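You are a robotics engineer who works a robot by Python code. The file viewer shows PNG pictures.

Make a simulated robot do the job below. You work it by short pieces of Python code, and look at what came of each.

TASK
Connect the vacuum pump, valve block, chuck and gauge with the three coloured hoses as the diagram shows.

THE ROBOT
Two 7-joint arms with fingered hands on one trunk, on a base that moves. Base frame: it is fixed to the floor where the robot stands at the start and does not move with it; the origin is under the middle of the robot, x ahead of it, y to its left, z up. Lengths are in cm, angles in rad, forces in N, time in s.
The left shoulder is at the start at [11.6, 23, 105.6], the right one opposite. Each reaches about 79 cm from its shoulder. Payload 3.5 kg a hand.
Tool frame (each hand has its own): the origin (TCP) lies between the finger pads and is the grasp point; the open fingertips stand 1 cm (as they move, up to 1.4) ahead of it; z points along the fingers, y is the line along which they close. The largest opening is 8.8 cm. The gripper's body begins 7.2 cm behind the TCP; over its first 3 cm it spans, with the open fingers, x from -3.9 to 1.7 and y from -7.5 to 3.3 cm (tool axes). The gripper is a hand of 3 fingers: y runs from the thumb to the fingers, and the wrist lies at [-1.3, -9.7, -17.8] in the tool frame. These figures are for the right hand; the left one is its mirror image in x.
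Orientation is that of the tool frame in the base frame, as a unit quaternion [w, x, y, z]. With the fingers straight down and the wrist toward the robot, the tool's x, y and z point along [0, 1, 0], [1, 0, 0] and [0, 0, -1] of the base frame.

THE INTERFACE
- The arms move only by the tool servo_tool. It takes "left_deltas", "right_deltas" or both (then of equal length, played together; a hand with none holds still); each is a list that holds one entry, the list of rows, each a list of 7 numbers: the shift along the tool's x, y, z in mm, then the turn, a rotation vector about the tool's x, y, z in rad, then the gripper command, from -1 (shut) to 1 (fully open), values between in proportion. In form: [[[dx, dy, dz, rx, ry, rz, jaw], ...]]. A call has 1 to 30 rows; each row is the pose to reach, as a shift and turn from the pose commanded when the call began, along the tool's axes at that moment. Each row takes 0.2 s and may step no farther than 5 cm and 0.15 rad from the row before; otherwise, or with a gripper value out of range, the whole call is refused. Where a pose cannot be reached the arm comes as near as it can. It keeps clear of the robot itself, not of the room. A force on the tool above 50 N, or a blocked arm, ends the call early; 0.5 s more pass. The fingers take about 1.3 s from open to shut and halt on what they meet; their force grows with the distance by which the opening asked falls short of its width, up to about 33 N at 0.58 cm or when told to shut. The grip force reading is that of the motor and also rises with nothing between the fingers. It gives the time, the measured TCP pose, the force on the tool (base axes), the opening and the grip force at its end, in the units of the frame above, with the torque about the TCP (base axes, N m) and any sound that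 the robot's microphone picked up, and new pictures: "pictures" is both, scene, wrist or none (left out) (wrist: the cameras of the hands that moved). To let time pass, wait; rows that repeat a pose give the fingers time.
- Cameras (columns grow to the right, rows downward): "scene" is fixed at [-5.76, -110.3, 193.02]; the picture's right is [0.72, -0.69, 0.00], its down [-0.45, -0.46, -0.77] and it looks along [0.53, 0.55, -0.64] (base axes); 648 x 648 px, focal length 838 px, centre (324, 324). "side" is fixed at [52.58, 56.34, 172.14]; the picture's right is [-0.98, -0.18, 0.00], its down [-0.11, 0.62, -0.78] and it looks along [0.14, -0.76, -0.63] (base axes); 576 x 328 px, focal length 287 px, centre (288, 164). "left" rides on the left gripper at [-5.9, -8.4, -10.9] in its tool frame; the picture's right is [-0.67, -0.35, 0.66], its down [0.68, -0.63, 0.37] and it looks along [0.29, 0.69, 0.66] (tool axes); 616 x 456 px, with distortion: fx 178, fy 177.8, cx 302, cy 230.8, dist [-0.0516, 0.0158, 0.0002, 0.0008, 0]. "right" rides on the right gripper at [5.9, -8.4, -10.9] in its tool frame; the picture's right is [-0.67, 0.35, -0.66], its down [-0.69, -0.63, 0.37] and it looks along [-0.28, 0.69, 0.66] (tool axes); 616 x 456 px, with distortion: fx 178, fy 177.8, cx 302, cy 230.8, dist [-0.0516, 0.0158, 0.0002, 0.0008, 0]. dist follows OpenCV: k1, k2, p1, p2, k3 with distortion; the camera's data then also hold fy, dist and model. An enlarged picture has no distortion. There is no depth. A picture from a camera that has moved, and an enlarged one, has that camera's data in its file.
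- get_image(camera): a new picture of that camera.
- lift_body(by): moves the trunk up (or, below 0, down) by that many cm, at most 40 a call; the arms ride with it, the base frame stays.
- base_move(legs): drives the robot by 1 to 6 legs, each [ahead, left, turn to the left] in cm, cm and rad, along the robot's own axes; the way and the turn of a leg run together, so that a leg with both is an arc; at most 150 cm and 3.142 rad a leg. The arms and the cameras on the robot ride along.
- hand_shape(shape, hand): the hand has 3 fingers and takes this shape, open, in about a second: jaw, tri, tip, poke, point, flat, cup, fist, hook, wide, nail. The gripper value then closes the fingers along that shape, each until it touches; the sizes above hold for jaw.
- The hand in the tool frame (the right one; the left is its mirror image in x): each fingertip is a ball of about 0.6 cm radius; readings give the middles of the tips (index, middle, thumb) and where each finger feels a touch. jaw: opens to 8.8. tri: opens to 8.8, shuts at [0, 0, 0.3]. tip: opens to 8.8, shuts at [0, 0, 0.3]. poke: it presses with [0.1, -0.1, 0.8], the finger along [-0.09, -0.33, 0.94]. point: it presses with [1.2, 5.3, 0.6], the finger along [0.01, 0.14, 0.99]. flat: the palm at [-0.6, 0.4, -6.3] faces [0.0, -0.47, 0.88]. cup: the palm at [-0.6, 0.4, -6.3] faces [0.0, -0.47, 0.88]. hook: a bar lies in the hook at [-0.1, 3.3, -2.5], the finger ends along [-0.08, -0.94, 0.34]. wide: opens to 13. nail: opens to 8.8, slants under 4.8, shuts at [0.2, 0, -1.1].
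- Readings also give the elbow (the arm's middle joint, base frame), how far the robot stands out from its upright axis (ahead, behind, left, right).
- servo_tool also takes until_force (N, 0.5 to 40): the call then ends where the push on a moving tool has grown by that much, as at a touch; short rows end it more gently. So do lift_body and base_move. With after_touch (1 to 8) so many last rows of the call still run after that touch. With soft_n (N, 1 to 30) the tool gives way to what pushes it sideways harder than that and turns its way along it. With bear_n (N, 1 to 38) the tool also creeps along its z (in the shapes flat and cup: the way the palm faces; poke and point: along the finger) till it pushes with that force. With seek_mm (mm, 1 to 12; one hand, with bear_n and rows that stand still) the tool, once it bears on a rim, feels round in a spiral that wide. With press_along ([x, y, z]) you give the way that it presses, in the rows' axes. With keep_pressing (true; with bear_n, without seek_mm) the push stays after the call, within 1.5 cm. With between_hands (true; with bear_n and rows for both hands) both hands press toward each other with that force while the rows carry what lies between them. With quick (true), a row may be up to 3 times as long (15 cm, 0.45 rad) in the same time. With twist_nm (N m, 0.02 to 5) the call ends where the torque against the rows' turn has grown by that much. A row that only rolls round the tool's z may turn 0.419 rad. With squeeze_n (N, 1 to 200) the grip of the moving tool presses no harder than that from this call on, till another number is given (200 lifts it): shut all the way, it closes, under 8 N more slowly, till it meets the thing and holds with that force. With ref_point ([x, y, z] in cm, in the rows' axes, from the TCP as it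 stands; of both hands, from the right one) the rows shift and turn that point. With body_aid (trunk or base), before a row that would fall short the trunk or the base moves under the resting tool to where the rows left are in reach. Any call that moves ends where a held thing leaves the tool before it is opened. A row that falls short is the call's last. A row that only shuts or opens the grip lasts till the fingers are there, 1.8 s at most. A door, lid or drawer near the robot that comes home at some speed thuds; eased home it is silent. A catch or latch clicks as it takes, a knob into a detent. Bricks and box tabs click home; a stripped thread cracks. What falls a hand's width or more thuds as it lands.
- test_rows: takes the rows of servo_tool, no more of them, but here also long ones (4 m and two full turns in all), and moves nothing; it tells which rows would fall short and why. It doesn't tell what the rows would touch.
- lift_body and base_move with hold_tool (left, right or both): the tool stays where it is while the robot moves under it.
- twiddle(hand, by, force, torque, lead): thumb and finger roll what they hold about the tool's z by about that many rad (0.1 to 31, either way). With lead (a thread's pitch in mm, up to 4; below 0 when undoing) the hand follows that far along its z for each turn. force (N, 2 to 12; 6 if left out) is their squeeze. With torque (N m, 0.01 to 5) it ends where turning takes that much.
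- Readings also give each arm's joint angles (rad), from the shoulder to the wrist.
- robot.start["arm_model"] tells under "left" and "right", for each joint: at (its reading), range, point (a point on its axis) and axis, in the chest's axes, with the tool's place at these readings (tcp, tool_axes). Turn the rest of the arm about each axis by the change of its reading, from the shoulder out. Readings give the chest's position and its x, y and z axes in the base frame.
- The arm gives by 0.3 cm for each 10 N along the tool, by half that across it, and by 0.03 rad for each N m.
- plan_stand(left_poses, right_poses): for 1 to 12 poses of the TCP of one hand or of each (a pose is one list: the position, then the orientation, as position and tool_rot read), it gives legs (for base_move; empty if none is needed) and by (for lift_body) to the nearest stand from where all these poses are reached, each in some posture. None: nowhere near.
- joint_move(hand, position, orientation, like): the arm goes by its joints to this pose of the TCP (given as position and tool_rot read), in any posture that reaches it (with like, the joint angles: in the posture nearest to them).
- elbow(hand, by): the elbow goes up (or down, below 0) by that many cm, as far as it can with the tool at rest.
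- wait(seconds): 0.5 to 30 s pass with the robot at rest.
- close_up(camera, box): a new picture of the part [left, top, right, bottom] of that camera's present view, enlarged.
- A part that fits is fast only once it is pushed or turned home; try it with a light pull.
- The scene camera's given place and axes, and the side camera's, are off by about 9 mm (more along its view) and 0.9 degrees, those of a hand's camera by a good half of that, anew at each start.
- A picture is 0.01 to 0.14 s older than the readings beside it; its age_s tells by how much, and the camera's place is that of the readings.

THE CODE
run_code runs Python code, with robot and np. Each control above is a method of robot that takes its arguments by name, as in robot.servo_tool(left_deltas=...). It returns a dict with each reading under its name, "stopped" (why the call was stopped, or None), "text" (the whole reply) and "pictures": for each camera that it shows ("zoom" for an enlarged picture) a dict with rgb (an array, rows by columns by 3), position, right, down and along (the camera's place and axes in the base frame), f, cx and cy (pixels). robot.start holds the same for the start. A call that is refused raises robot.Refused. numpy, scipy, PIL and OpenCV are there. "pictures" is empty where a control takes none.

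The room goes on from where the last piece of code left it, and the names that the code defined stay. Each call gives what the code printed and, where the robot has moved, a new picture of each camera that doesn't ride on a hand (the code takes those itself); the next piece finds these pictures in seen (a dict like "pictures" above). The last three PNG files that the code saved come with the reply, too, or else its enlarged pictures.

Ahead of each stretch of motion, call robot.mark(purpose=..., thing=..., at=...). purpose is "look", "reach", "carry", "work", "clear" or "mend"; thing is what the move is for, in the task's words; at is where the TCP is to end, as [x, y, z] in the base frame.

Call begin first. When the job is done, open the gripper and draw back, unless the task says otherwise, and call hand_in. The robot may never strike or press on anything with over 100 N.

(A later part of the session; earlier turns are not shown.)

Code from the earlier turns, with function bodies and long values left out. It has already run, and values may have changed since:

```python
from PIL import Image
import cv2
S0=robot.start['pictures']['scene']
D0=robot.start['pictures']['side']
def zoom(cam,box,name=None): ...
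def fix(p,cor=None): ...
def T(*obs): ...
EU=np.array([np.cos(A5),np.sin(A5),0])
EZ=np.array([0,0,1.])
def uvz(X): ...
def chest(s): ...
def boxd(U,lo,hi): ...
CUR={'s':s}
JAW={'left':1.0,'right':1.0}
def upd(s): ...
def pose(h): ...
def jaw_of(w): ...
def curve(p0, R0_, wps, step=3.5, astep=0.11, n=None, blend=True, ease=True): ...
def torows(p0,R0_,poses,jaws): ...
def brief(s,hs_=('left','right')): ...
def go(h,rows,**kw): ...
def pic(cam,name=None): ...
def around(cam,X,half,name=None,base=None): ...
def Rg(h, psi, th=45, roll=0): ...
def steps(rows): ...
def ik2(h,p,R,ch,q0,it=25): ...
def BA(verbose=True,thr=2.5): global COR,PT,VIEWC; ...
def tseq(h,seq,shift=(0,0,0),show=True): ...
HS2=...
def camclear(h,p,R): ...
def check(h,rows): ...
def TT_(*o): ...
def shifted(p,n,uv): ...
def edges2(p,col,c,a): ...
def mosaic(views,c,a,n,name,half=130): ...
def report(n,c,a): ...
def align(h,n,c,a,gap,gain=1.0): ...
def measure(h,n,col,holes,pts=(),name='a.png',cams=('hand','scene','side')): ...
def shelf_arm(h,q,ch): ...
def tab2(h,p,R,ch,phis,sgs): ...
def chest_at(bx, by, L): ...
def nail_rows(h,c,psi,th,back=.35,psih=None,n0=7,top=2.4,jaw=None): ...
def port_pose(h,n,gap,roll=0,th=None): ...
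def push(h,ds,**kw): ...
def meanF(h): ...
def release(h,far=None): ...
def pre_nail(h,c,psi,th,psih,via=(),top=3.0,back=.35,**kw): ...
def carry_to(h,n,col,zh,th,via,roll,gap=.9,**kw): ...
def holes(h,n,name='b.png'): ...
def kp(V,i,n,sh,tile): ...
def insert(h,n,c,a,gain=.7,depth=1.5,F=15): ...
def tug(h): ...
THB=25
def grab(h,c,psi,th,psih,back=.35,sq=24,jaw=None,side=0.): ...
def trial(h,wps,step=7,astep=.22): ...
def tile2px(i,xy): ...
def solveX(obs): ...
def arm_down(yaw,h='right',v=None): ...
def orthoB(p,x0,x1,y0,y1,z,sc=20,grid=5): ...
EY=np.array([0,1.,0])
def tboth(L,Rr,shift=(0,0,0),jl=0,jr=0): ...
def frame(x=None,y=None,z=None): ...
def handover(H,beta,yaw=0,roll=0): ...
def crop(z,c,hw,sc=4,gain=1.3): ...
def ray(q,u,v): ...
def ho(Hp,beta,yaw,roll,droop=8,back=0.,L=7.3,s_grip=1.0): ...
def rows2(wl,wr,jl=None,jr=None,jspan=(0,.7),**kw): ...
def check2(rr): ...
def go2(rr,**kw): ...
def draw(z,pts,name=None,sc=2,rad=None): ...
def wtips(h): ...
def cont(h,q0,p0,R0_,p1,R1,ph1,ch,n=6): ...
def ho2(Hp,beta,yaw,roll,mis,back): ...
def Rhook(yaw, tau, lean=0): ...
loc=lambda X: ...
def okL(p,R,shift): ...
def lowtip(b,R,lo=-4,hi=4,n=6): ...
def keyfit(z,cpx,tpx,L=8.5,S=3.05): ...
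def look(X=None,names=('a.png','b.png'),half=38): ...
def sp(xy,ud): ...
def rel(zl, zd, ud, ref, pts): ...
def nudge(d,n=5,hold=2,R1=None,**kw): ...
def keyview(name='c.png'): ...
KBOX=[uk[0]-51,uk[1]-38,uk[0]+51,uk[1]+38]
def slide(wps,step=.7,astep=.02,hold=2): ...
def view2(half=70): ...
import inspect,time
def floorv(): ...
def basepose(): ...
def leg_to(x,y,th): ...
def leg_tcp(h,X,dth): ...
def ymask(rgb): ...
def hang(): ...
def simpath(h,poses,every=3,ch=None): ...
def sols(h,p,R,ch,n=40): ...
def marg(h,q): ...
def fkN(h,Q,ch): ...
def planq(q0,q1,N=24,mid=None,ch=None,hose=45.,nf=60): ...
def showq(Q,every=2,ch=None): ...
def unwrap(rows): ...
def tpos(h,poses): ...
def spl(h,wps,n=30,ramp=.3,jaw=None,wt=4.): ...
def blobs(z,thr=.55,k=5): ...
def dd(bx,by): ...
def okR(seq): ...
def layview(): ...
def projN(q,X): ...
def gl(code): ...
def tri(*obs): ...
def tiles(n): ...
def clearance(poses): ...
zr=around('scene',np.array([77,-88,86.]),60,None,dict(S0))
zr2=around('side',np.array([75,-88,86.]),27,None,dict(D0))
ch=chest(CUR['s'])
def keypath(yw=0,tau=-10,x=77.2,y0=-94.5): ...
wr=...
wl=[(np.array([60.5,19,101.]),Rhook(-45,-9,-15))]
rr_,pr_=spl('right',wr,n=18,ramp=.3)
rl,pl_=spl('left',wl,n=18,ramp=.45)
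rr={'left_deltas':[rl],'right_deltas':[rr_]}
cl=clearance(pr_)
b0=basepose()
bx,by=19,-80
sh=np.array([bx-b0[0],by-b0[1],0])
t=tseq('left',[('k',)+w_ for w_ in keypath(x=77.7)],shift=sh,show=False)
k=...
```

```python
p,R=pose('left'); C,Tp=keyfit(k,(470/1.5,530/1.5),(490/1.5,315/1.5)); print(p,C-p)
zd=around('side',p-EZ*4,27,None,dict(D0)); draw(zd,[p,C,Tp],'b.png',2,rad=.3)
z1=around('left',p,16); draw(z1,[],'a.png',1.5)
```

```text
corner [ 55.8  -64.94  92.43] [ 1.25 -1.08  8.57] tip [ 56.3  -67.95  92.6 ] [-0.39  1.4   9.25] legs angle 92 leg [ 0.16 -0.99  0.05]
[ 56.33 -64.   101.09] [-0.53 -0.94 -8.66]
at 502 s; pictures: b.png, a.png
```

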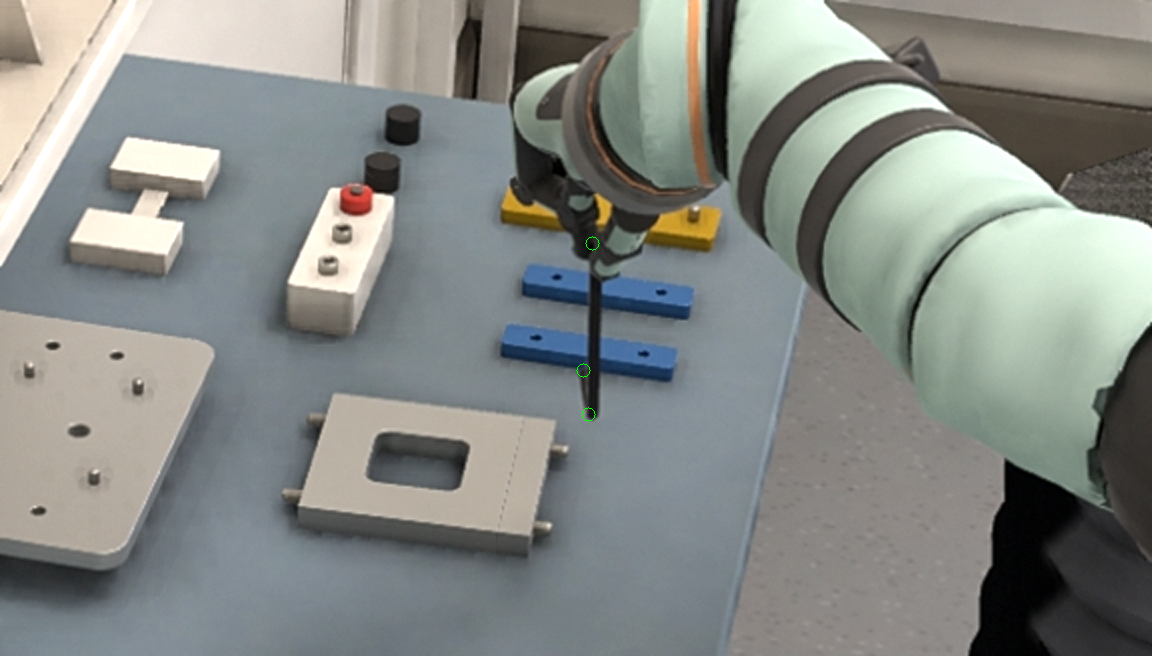

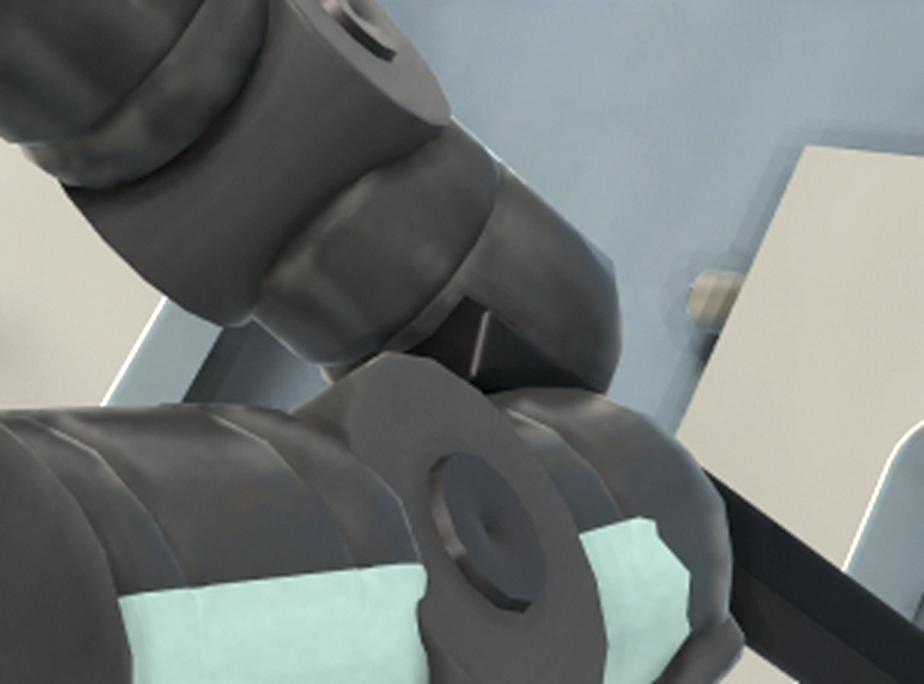

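```python
h='left'; ch=chest(CUR['s'])
OBS={'screws':([66.6,-90.5,85],[70.2,-80.3,90.3]),'bigplate':([72.5,-76.5,85],[89,-57,87.8]),'frame2':([57,-74.5,85],[68,-64,86.6]),'near':([76.4,-88.2,85],[81.5,-84.6,86.15]),'far':([76.2,-95.2,85],[81.3,-91.7,86.15])}
def obs_clear(p,R,h='left'):
    S=HS2.copy()
    if h=='left': S[:,0]*=-1
    Cc=S[:,:3]@R.T+p; o={k_:float((boxd(Cc,*b_)-S[:,3])[2:].min()) for k_,b_ in OBS.items()}
    o['shelf']=float((boxd(uvz(Cc),[76.4,-100,114.4],[98,29.2,116])-S[:,3]).min()); return o
def keypath(yw=0,tau=-10,ln=-40,ln1=-35,x=77.8,y0=-94.5):
    L=8.6; zc=86.45
    P=[(np.array([66,-74,98.5]),Rhook((yw-45)/2,tau,(ln-15)/2)),(np.array([75,-81,97.3]),Rhook(yw-4,tau,ln)),(np.array([x,-88,96.6]),Rhook(yw,tau,ln)),(np.array([x,y0+.6,zc+L+.9]),Rhook(yw,tau,ln))]
    for a_ in(20,45,70,87): P.append((np.array([x,y0+.5+L*np.sin(np.radians(a_)),zc+L*np.cos(np.radians(a_))]),Rhook(yw,tau,ln+(ln1-ln)*a_/87)))
    return P
for yw,tau,ln,ln1 in[(0,-10,-25,-35),(0,-10,-40,-40),(0,-15,-30,-35),(0,-5,-40,-40),(10,-10,-35,-35),(0,-10,-55,-45)]:
    K=keypath(yw,tau,ln,ln1); poses,_=curve(*pose(h),K,step=2); q=np.array(CUR['s']['left_joint angles']); worst={}
    for p_,R_1 in poses:
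        q,e=ik2(h,p_,R_1,ch,q,it=10); d=obs_clear(p_,R_1); d['arm']=shelf_arm(h,q,ch)
        for k_,v_ in d.items(): worst[k_]=round(min(worst.get(k_,99),v_),1)
    print((yw,tau,ln,ln1),worst,tpos(h,K)[:80])
```

```text
(0, -10, -25, -35) {'screws': 1.5, 'bigplate': 3.4, 'frame2': 5.2, 'near': 1.4, 'far': 6.5, 'shelf': 1.7, 'arm': 1.4} every row is in reach
(0, -10, -40, -40) {'screws': 1.4, 'bigplate': 2.6, 'frame2': 4.4, 'near': 1.4, 'far': 6.6, 'shelf': 3.8, 'arm': 3.5} every row is in reach
(0, -15, -30, -35) {'screws': 1.0, 'bigplate': 3.0, 'frame2': 4.4, 'near': 1.3, 'far': 6.6, 'shelf': 3.8, 'arm': 3.5} every row is in reach
(0, -5, -40, -40) {'screws': 2.0, 'bigplate': 3.0, 'frame2': 5.1, 'near': 1.4, 'far': 6.5, 'shelf': 2.4, 'arm': 2.2} every row is in reach
(10, -10, -35, -35) {'screws': 0.9, 'bigplate': 3.8, 'frame2': 5.4, 'near': 1.5, 'far': 6.2, 'shelf': 3.9, 'arm': 3.7} every row is in reach
(0, -10, -55, -45) {'screws': 1.4, 'bigplate': 1.8, 'frame2': 3.5, 'near': 1.3, 'far': 6.7, 'shelf': 6.1, 'arm': 6.6} every row is in reach
at 502 s; pictures: scene, side
```

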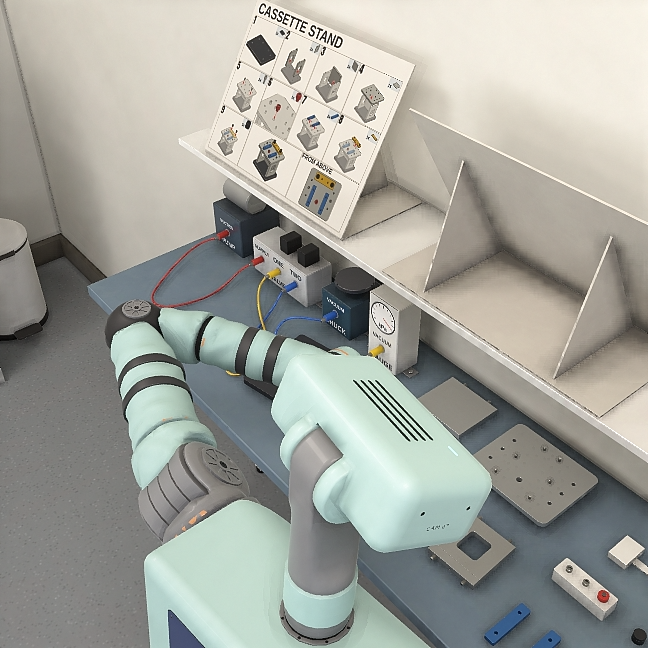

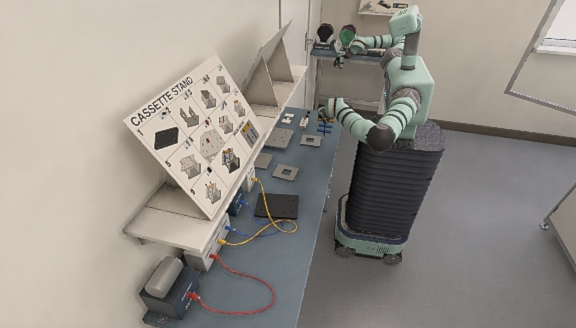

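```python
K=keypath(0,-10,-38,-38)[:3]+[(np.array([77.8,-93.2,96.1]),Rhook(0,-10,-38))]
rows,poses=spl(h,K,n=24,ramp=.35); t=check(h,rows); print(steps(rows),t,min(obs_clear(*a_)['shelf'] for a_ in poses))
if 'every row' in t:
    robot.mark(purpose='carry',thing='hex key back to its rest',at=[77.8,-85.5,86.9])
    s=go(h,rows); print(s['left_fingertips'])
def keyview():
    X=np.array([78,-91,88.]); zl=around('left',X,60); zd=around('side',X,27,None,dict(D0)); zs=around('scene',X,54,None,dict(S0))
    draw(zl,[],'a.png',2); draw(zd,[],'b.png',2); draw(zs,[],'c.png',1.3); return zl,zd,zs
zl,zd,zs=keyview()
```

```text
(np.float64(2.7014784188633114), 0.07827294098365908) every row is in reach 3.334397189547283
t 506.8 stopped None
left [77.87, -93.38, 96.05] uvz [ 85.71 -86.24  96.05] F [0.4, 0.7, 0.7] T [0.03, -0.01, 0.02] open 0.08 grip 2.9 q [1.159, 0.236, -0.916, 1.358, 0.649, -1.037, 1.768] el [52.12, -56.33, 103.93]
    left_touch: [[-0.12, 0.27, 0.3], -, [-0.15, -0.22, 0.28]]
    left joints allow a turn about the tool's z of: [1.745, -1.571]
[[-0.21, 0.46, 0.29], [0.75, -0.3, -4.47], [-0.1, -0.69, 0.19]]
at 507 s; pictures: scene, side, a.png, b.png, c.png
```

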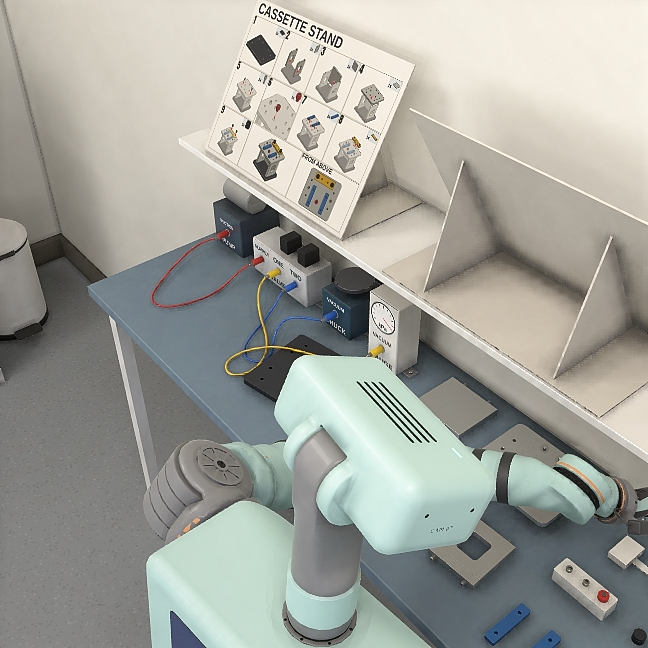

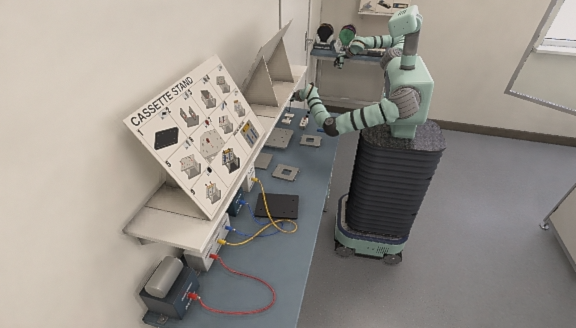

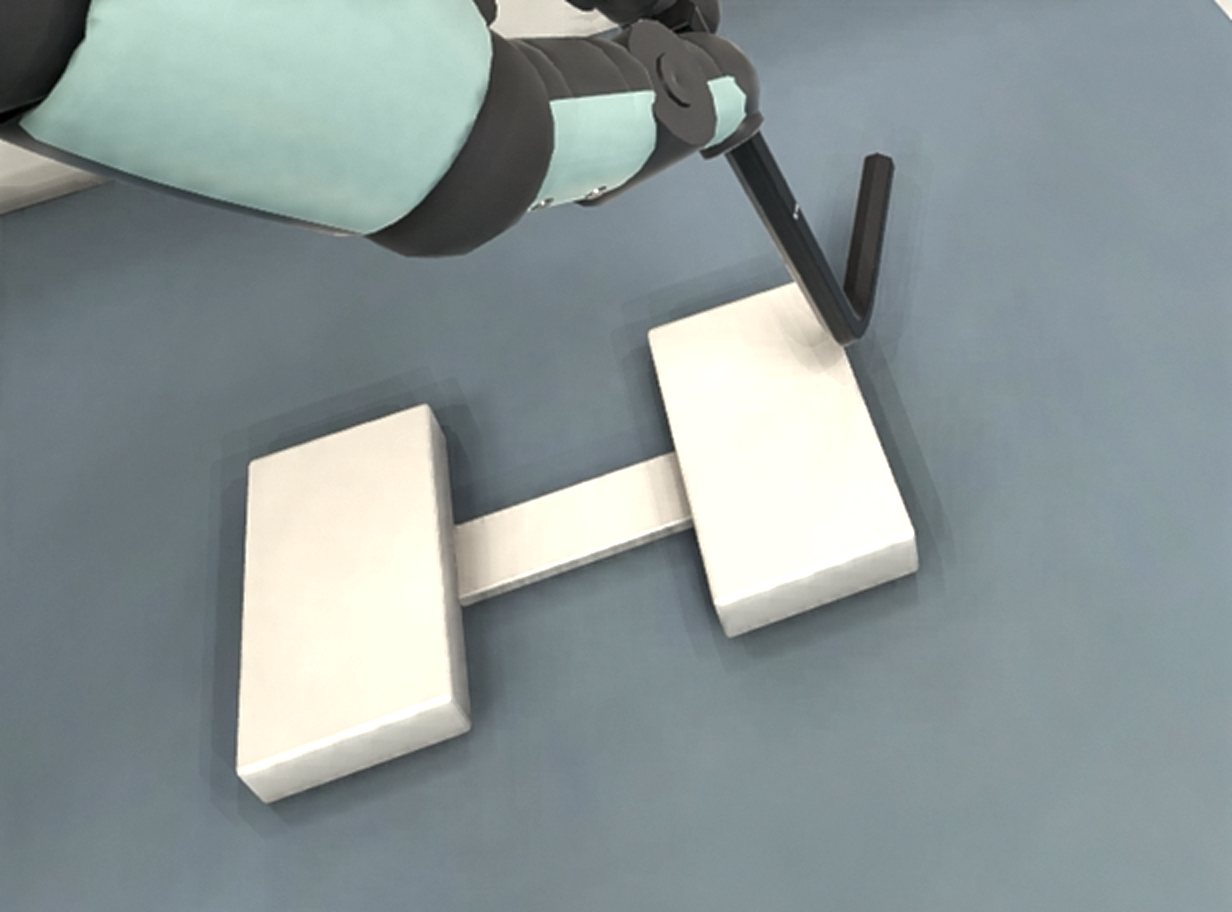

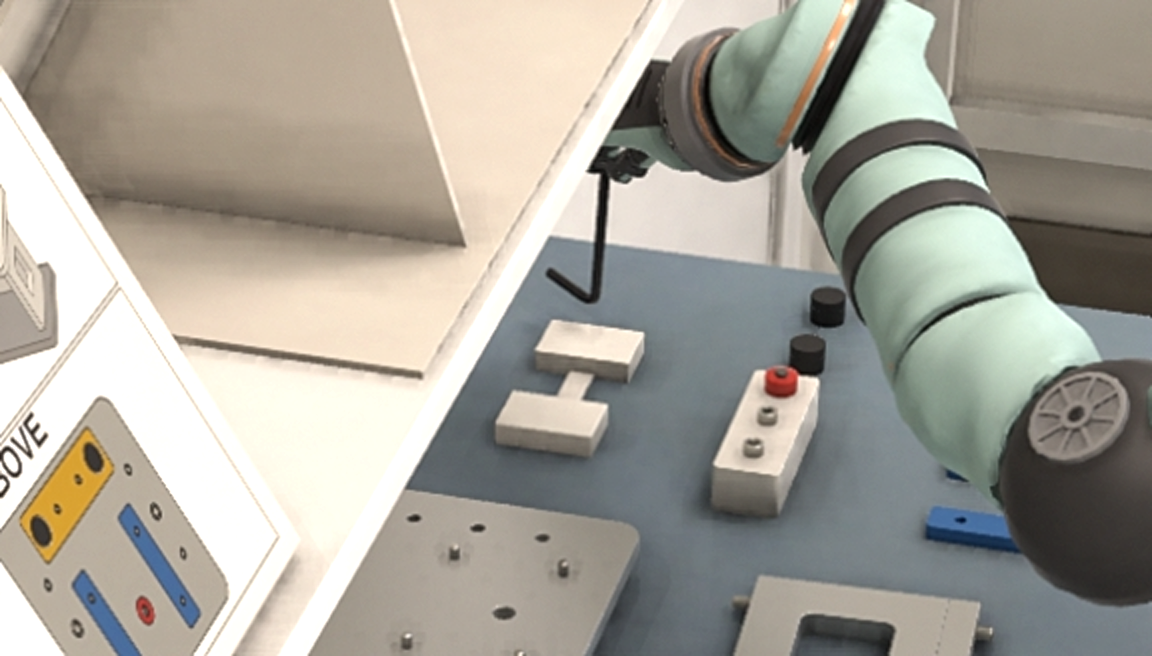

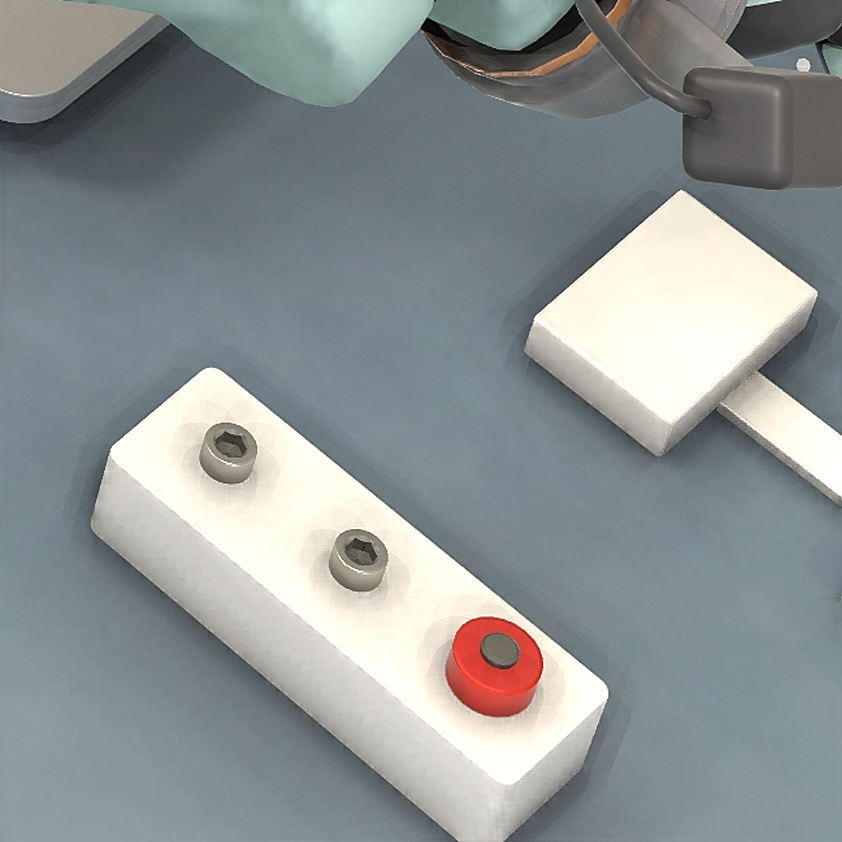

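```python
p,R=pose(h)
Cc,e=T((zl,852/2,332/2),(zd,594/2,297/2)); Tp,e2=T((zl,878/2,162/2),(zd,551/2,272/2)); print('corner',Cc.round(2),e,'tip',Tp.round(2),e2,'L',np.linalg.norm(Cc-(p+R@np.array([-.13,0,.29]))),'leg',(Tp-Cc).round(2))
keyfit(zl,(426,166),(439,81))
for nm,a_,b_ in[('far front right',(915,533),(643,333)),('far front left',(724,604),(628,362)),('far back left',(650,333),(536,350)),('near front left',(238,768),(593,434)),('near front right',(452,697),(608,403)),('near back left',(249,465),(497,423))]:
    X,e=T((zl,a_[0]/2,a_[1]/2),(zd,b_[0]/2,b_[1]/2)); o,d=ray(fix(zl),a_[0]/2,a_[1]/2); print(nm,X.round(2),e,(o+d*(86.15-o[2])/d[2]).round(2))
```

```text
corner [ 78.59 -95.01  87.6 ] [0.05, 0.05] tip [ 81.14 -96.74  87.86] [0.03, 0.03] L 8.437941509838609 leg [ 2.55 -1.73  0.25]
corner [ 78.55 -95.    87.56] [ 3.91 -0.85  7.7 ] tip [ 81.04 -96.7   88.03] [2.55 1.68 8.72] legs angle 90 leg [ 0.82 -0.56  0.16]
far front right [ 76.08 -94.75  86.03] [0.01, 0.01] [ 76.02 -94.73  86.15]
far front left [ 76.3  -91.71  86.07] [0.04, 0.04] [ 76.22 -91.71  86.15]
far back left [ 80.97 -92.01  86.06] [0.02, 0.02] [ 80.89 -92.01  86.15]
near front left [ 76.84 -84.54  86.22] [0.04, 0.04] [ 76.92 -84.51  86.15]
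near front right [ 76.62 -87.61  86.12] [0.0, 0.0] [ 76.6  -87.61  86.15]
near back left [ 81.51 -84.85  86.08] [0.0, 0.0] [ 81.47 -84.87  86.15]
at 507 s; pictures: none, as the robot has not moved
```

```python
PINT=np.array([-.13,0,.29]); C0=np.array([77.5,-94.1,86.45]); Lk=8.45
wps=[]
for a_,xx,tau in[(9.5,76.9,-10),(20,77.05,-8.5),(35,77.3,-6),(50,77.55,-4),(65,77.75,-2),(78,77.9,-.5),(86.8,77.9,0)]:
    Rk=Rhook(-2.7*a_/87,tau,-38); r_=np.sqrt(Lk**2-(xx-C0[0])**2); P_=np.array([xx,C0[1]+r_*np.sin(np.radians(a_)),C0[2]+r_*np.cos(np.radians(a_))]); wps.append((P_-Rk@PINT,Rk))
rows,poses=spl(h,wps,n=22,ramp=.3); rows+=[rows[-1]]; t=check(h,rows); print(steps(rows),t)
wo={}
for a_ in poses:
    for k_,v_ in obs_clear(*a_).items(): wo[k_]=round(min(wo.get(k_,99),v_),1)
print(wo,[np.round(a_[0],1).tolist() for a_ in poses[:6]],wps[-1][0])
if 'every row' in t:
    robot.mark(purpose='carry',thing='hex key back to its rest',at=[float(x) for x in wps[-1][0]])
    s=go(h,rows,until_force=4); print(s['left_fingertips']); zl,zd,zs=keyview()
```

```text
(np.float64(0.8715180697544133), 0.017066038463552632) every row is in reach
{'screws': 3.1, 'bigplate': 3.5, 'frame2': 6.5, 'near': 1.4, 'far': 6.4, 'shelf': 3.6} [[77.8, -93.4, 96.0], [77.7, -93.3, 95.9], [77.5, -93.2, 95.7], [77.2, -92.9, 95.3], [76.9, -92.5, 95.0], [76.9, -91.8, 94.7]] [ 77.91 -85.39  87.07]
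t 513.6 stopped None
left [77.78, -85.34, 87.17] uvz [ 84.92 -78.24  87.17] F [0.7, 0.2, 3.2] T [-0.01, 0.03, 0.0] open 0.01 grip 6.2 q [1.045, 0.405, -0.969, 1.312, 0.922, -0.829, 1.496] el [50.09, -50.42, 101.87]
    left_touch: [[-0.06, 0.36, 0.26], -, [0.14, -0.42, 0.5]]
    left joints allow a turn about the tool's z of: [0.349, -1.571]
[[-0.21, 0.46, 0.29], [0.76, -0.3, -4.78], [-0.1, -0.69, 0.19]]
at 514 s; pictures: scene, side, a.png, b.png, c.png
```

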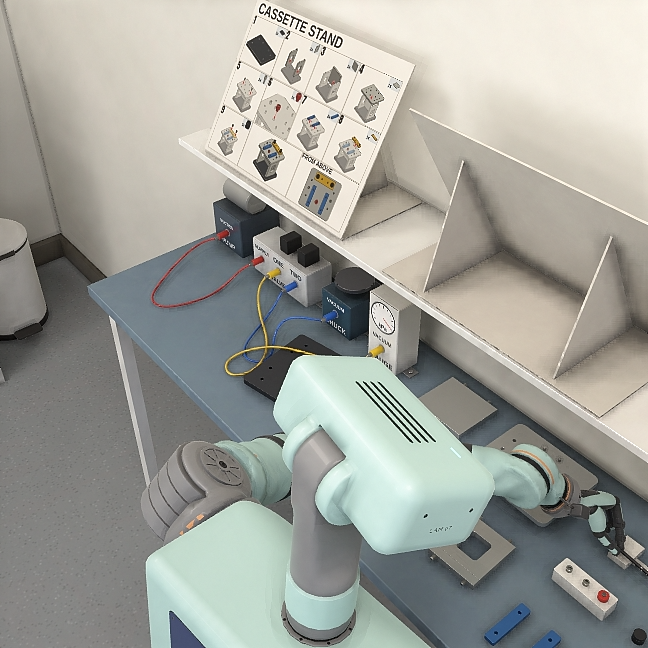

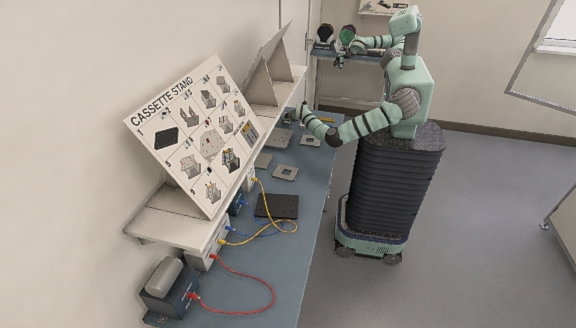

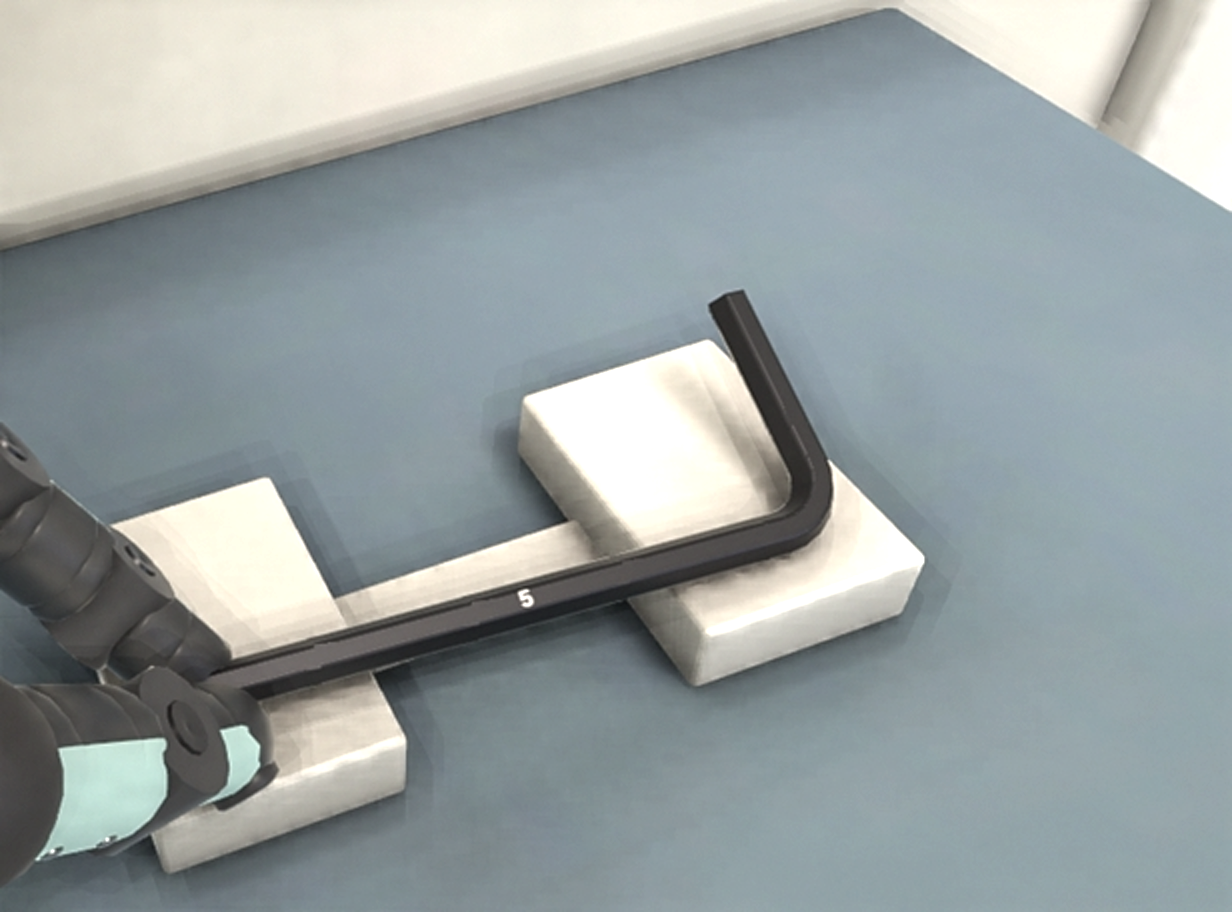

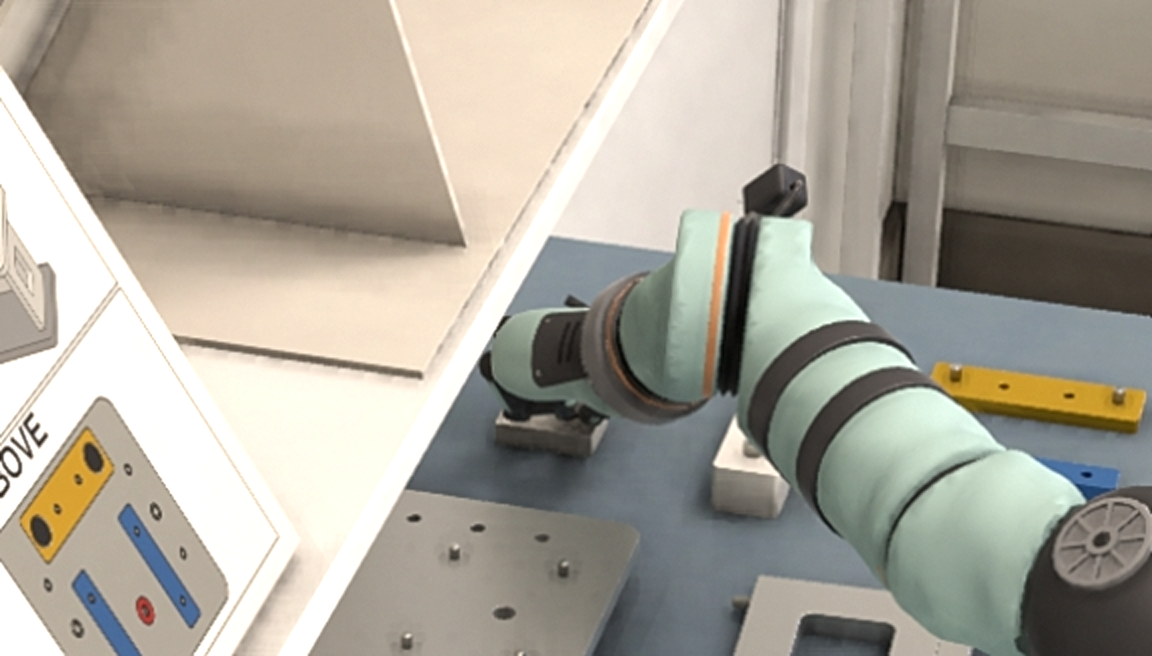

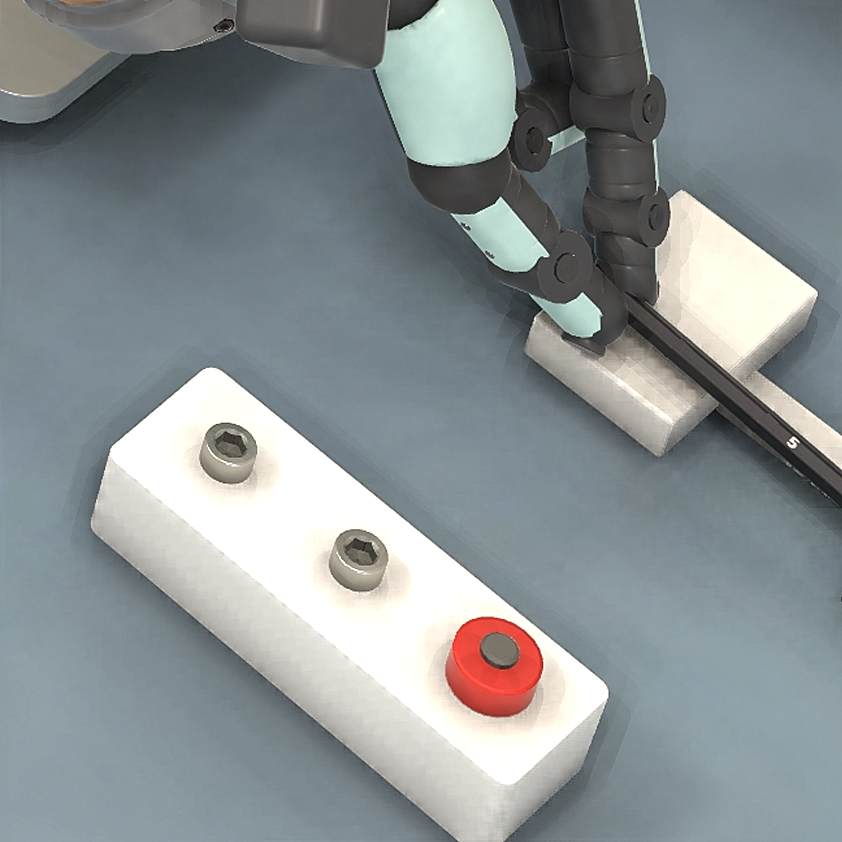

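```python
p,R=pose(h); j=jaw_of(2.0)
poses=[(p+EZ*.1,R),(p+EZ*.1,R),(p+EZ*.15,R),(p+EZ*.8+EY*.2,R),(p+EZ*2.2+EY*.8,R),(p+EZ*3.5+EY*1.5,R)]
robot.mark(purpose='clear',thing='hex key',at=[float(x) for x in poses[-1][0]])
s=go(h,torows(p,R,poses,[j]*6)); zl,zd,zs=keyview()
Image.fromarray(orthoB(zl,72,86,-99,-81,86.42,sc=40,grid=2)).save('b.png')
```

```text
t 515.3 stopped None
left [77.77, -83.94, 90.45] uvz [ 84.79 -76.84  90.45] F [-0.8, 0.0, -0.5] T [0.01, -0.01, 0.02] open 2.13 grip 0.0 q [1.079, 0.482, -0.96, 1.41, 0.991, -0.899, 1.538] el [50.83, -48.65, 103.59]
    left joints allow a turn about the tool's z of: [0.349, -1.571]
at 515 s; pictures: scene, side, a.png, c.png, b.png
```

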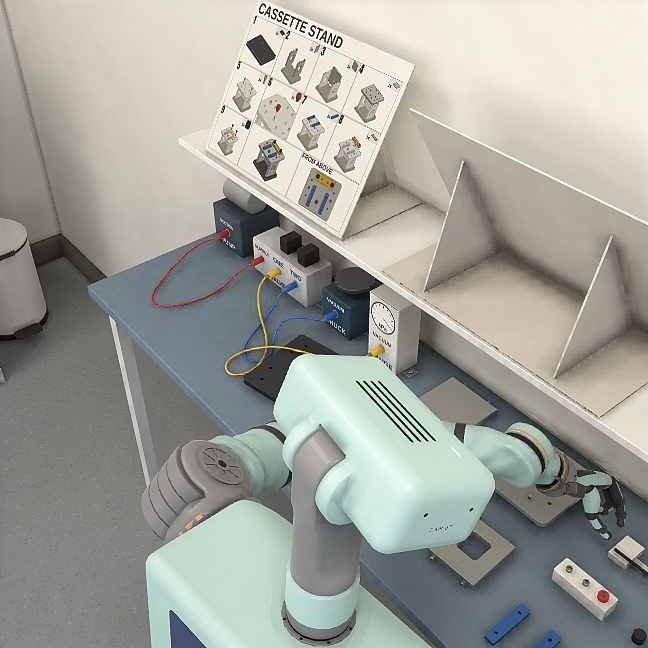

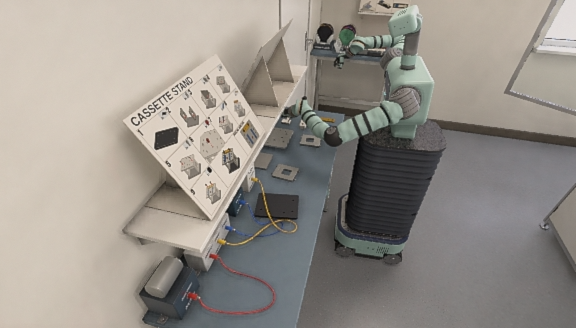

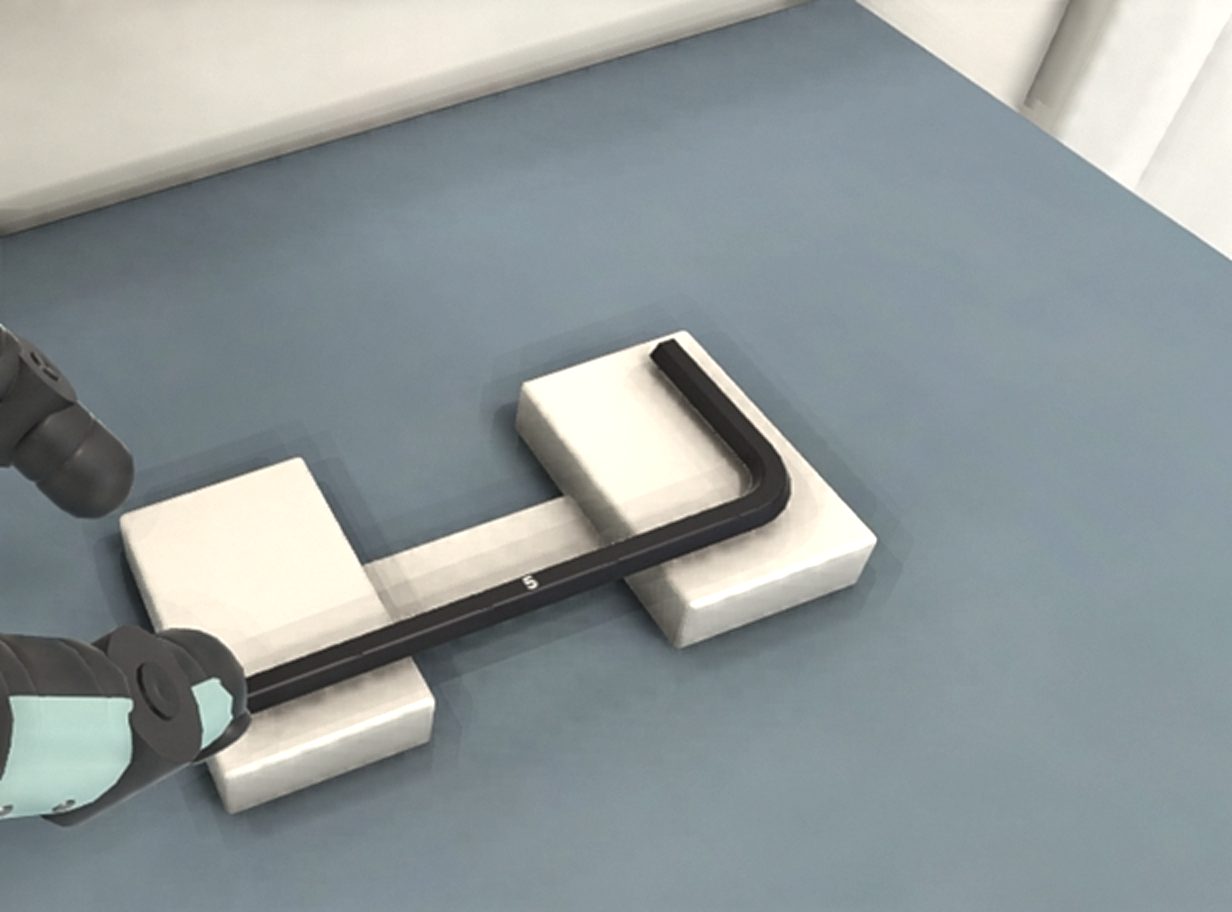

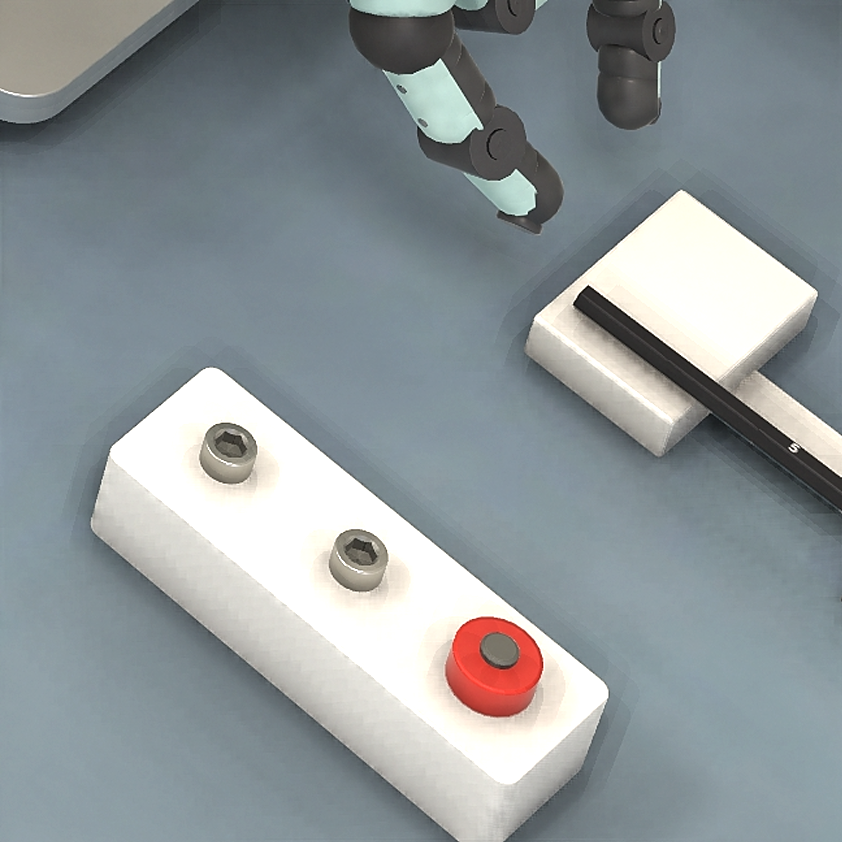

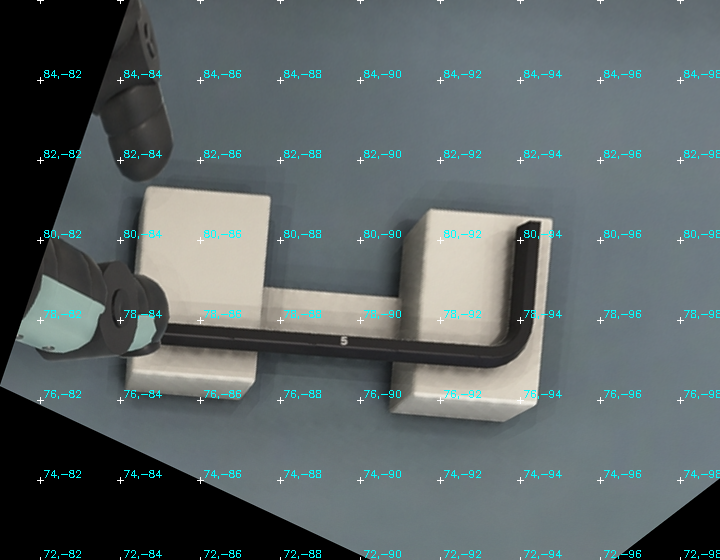

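```python
wl=[(np.array([72,-78,96.]),Rhook(-12,-6,-32)),(np.array([62,-69,101.]),Rhook(-32,-8,-20)),(np.array([54,-61,103.]),Rhook(-50,-9,-12))]
rl,pl_=spl('left',wl,n=14,ramp=.3); n_=len(rl)
for i_,r_ in enumerate(rl): r_[6]=float(JAW['left']+(1-JAW['left'])*np.clip((i_-2)/(n_-5),0,1))
rr_=[[0,0,0,0,0,0,float(JAW['right']+(1-JAW['right'])*np.clip((i_-2)/(n_-5),0,1))] for i_ in range(n_)]
rr={'left_deltas':[rl],'right_deltas':[rr_]}; t=check2(rr); wo={}
for a_ in pl_:
    for k_,v_ in obs_clear(*a_).items(): wo[k_]=round(min(wo.get(k_,99),v_),1)
print(steps(rl),t,wo)
if 'every row' in t and min(wo.values())>1.5:
    robot.mark(purpose='clear',thing='hex key',at=[54,-61,103])
    s=go2(rr)
    sd=pic('side'); sc_=pic('scene'); st=robot.start['pictures']
    Image.fromarray(np.hstack([st['scene']['rgb'],sc_['rgb']])).save('a.png')
    Image.fromarray(np.vstack([cv2.resize(np.ascontiguousarray(a_[60:328,120:400]),None,fx=3.2,fy=3.2,interpolation=cv2.INTER_CUBIC) for a_ in (st['side']['rgb'],sd['rgb'])]).reshape(2,858,896,3).transpose(1,0,2,3).reshape(858,1792,3)).save('b.png')
    draw(around('side',PT['two']-EU*6,70,None,dict(D0)),[],'c.png',2)
```

```text
(np.float64(3.6972851543447), 0.10011005983326672) every row is in reach {'screws': 4.1, 'bigplate': 5.4, 'frame2': 9.5, 'near': 5.1, 'far': 9.4, 'shelf': 4.6}
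t 519.2 stopped None
left [54.17, -60.78, 103.03] uvz [ 59.26 -55.83 103.03] F [0.3, 0.7, 0.5] T [0.02, 0.04, -0.03] open 8.25 grip 0.0 q [0.812, 1.7, -0.707, 2.419, 1.984, -0.698, 0.264] el [32.12, -26.32, 122.48]
right [54.24, -125.83, 104.1] uvz [  65.   -120.62  104.1 ] F [0.4, -0.5, 1.0] T [-0.01, 0.01, 0.04] open 8.77 grip 0.1 q [2.063, 2.382, -2.037, 2.37, -2.412, 1.281, -1.78] el [15.37, -130.62, 122.12]
    left joints allow a turn about the tool's z of: [1.396, -0.175]
    right joints allow a turn about the tool's z of: [5.934, -0.873]
at 519 s; pictures: scene, side, a.png, b.png, c.png
```

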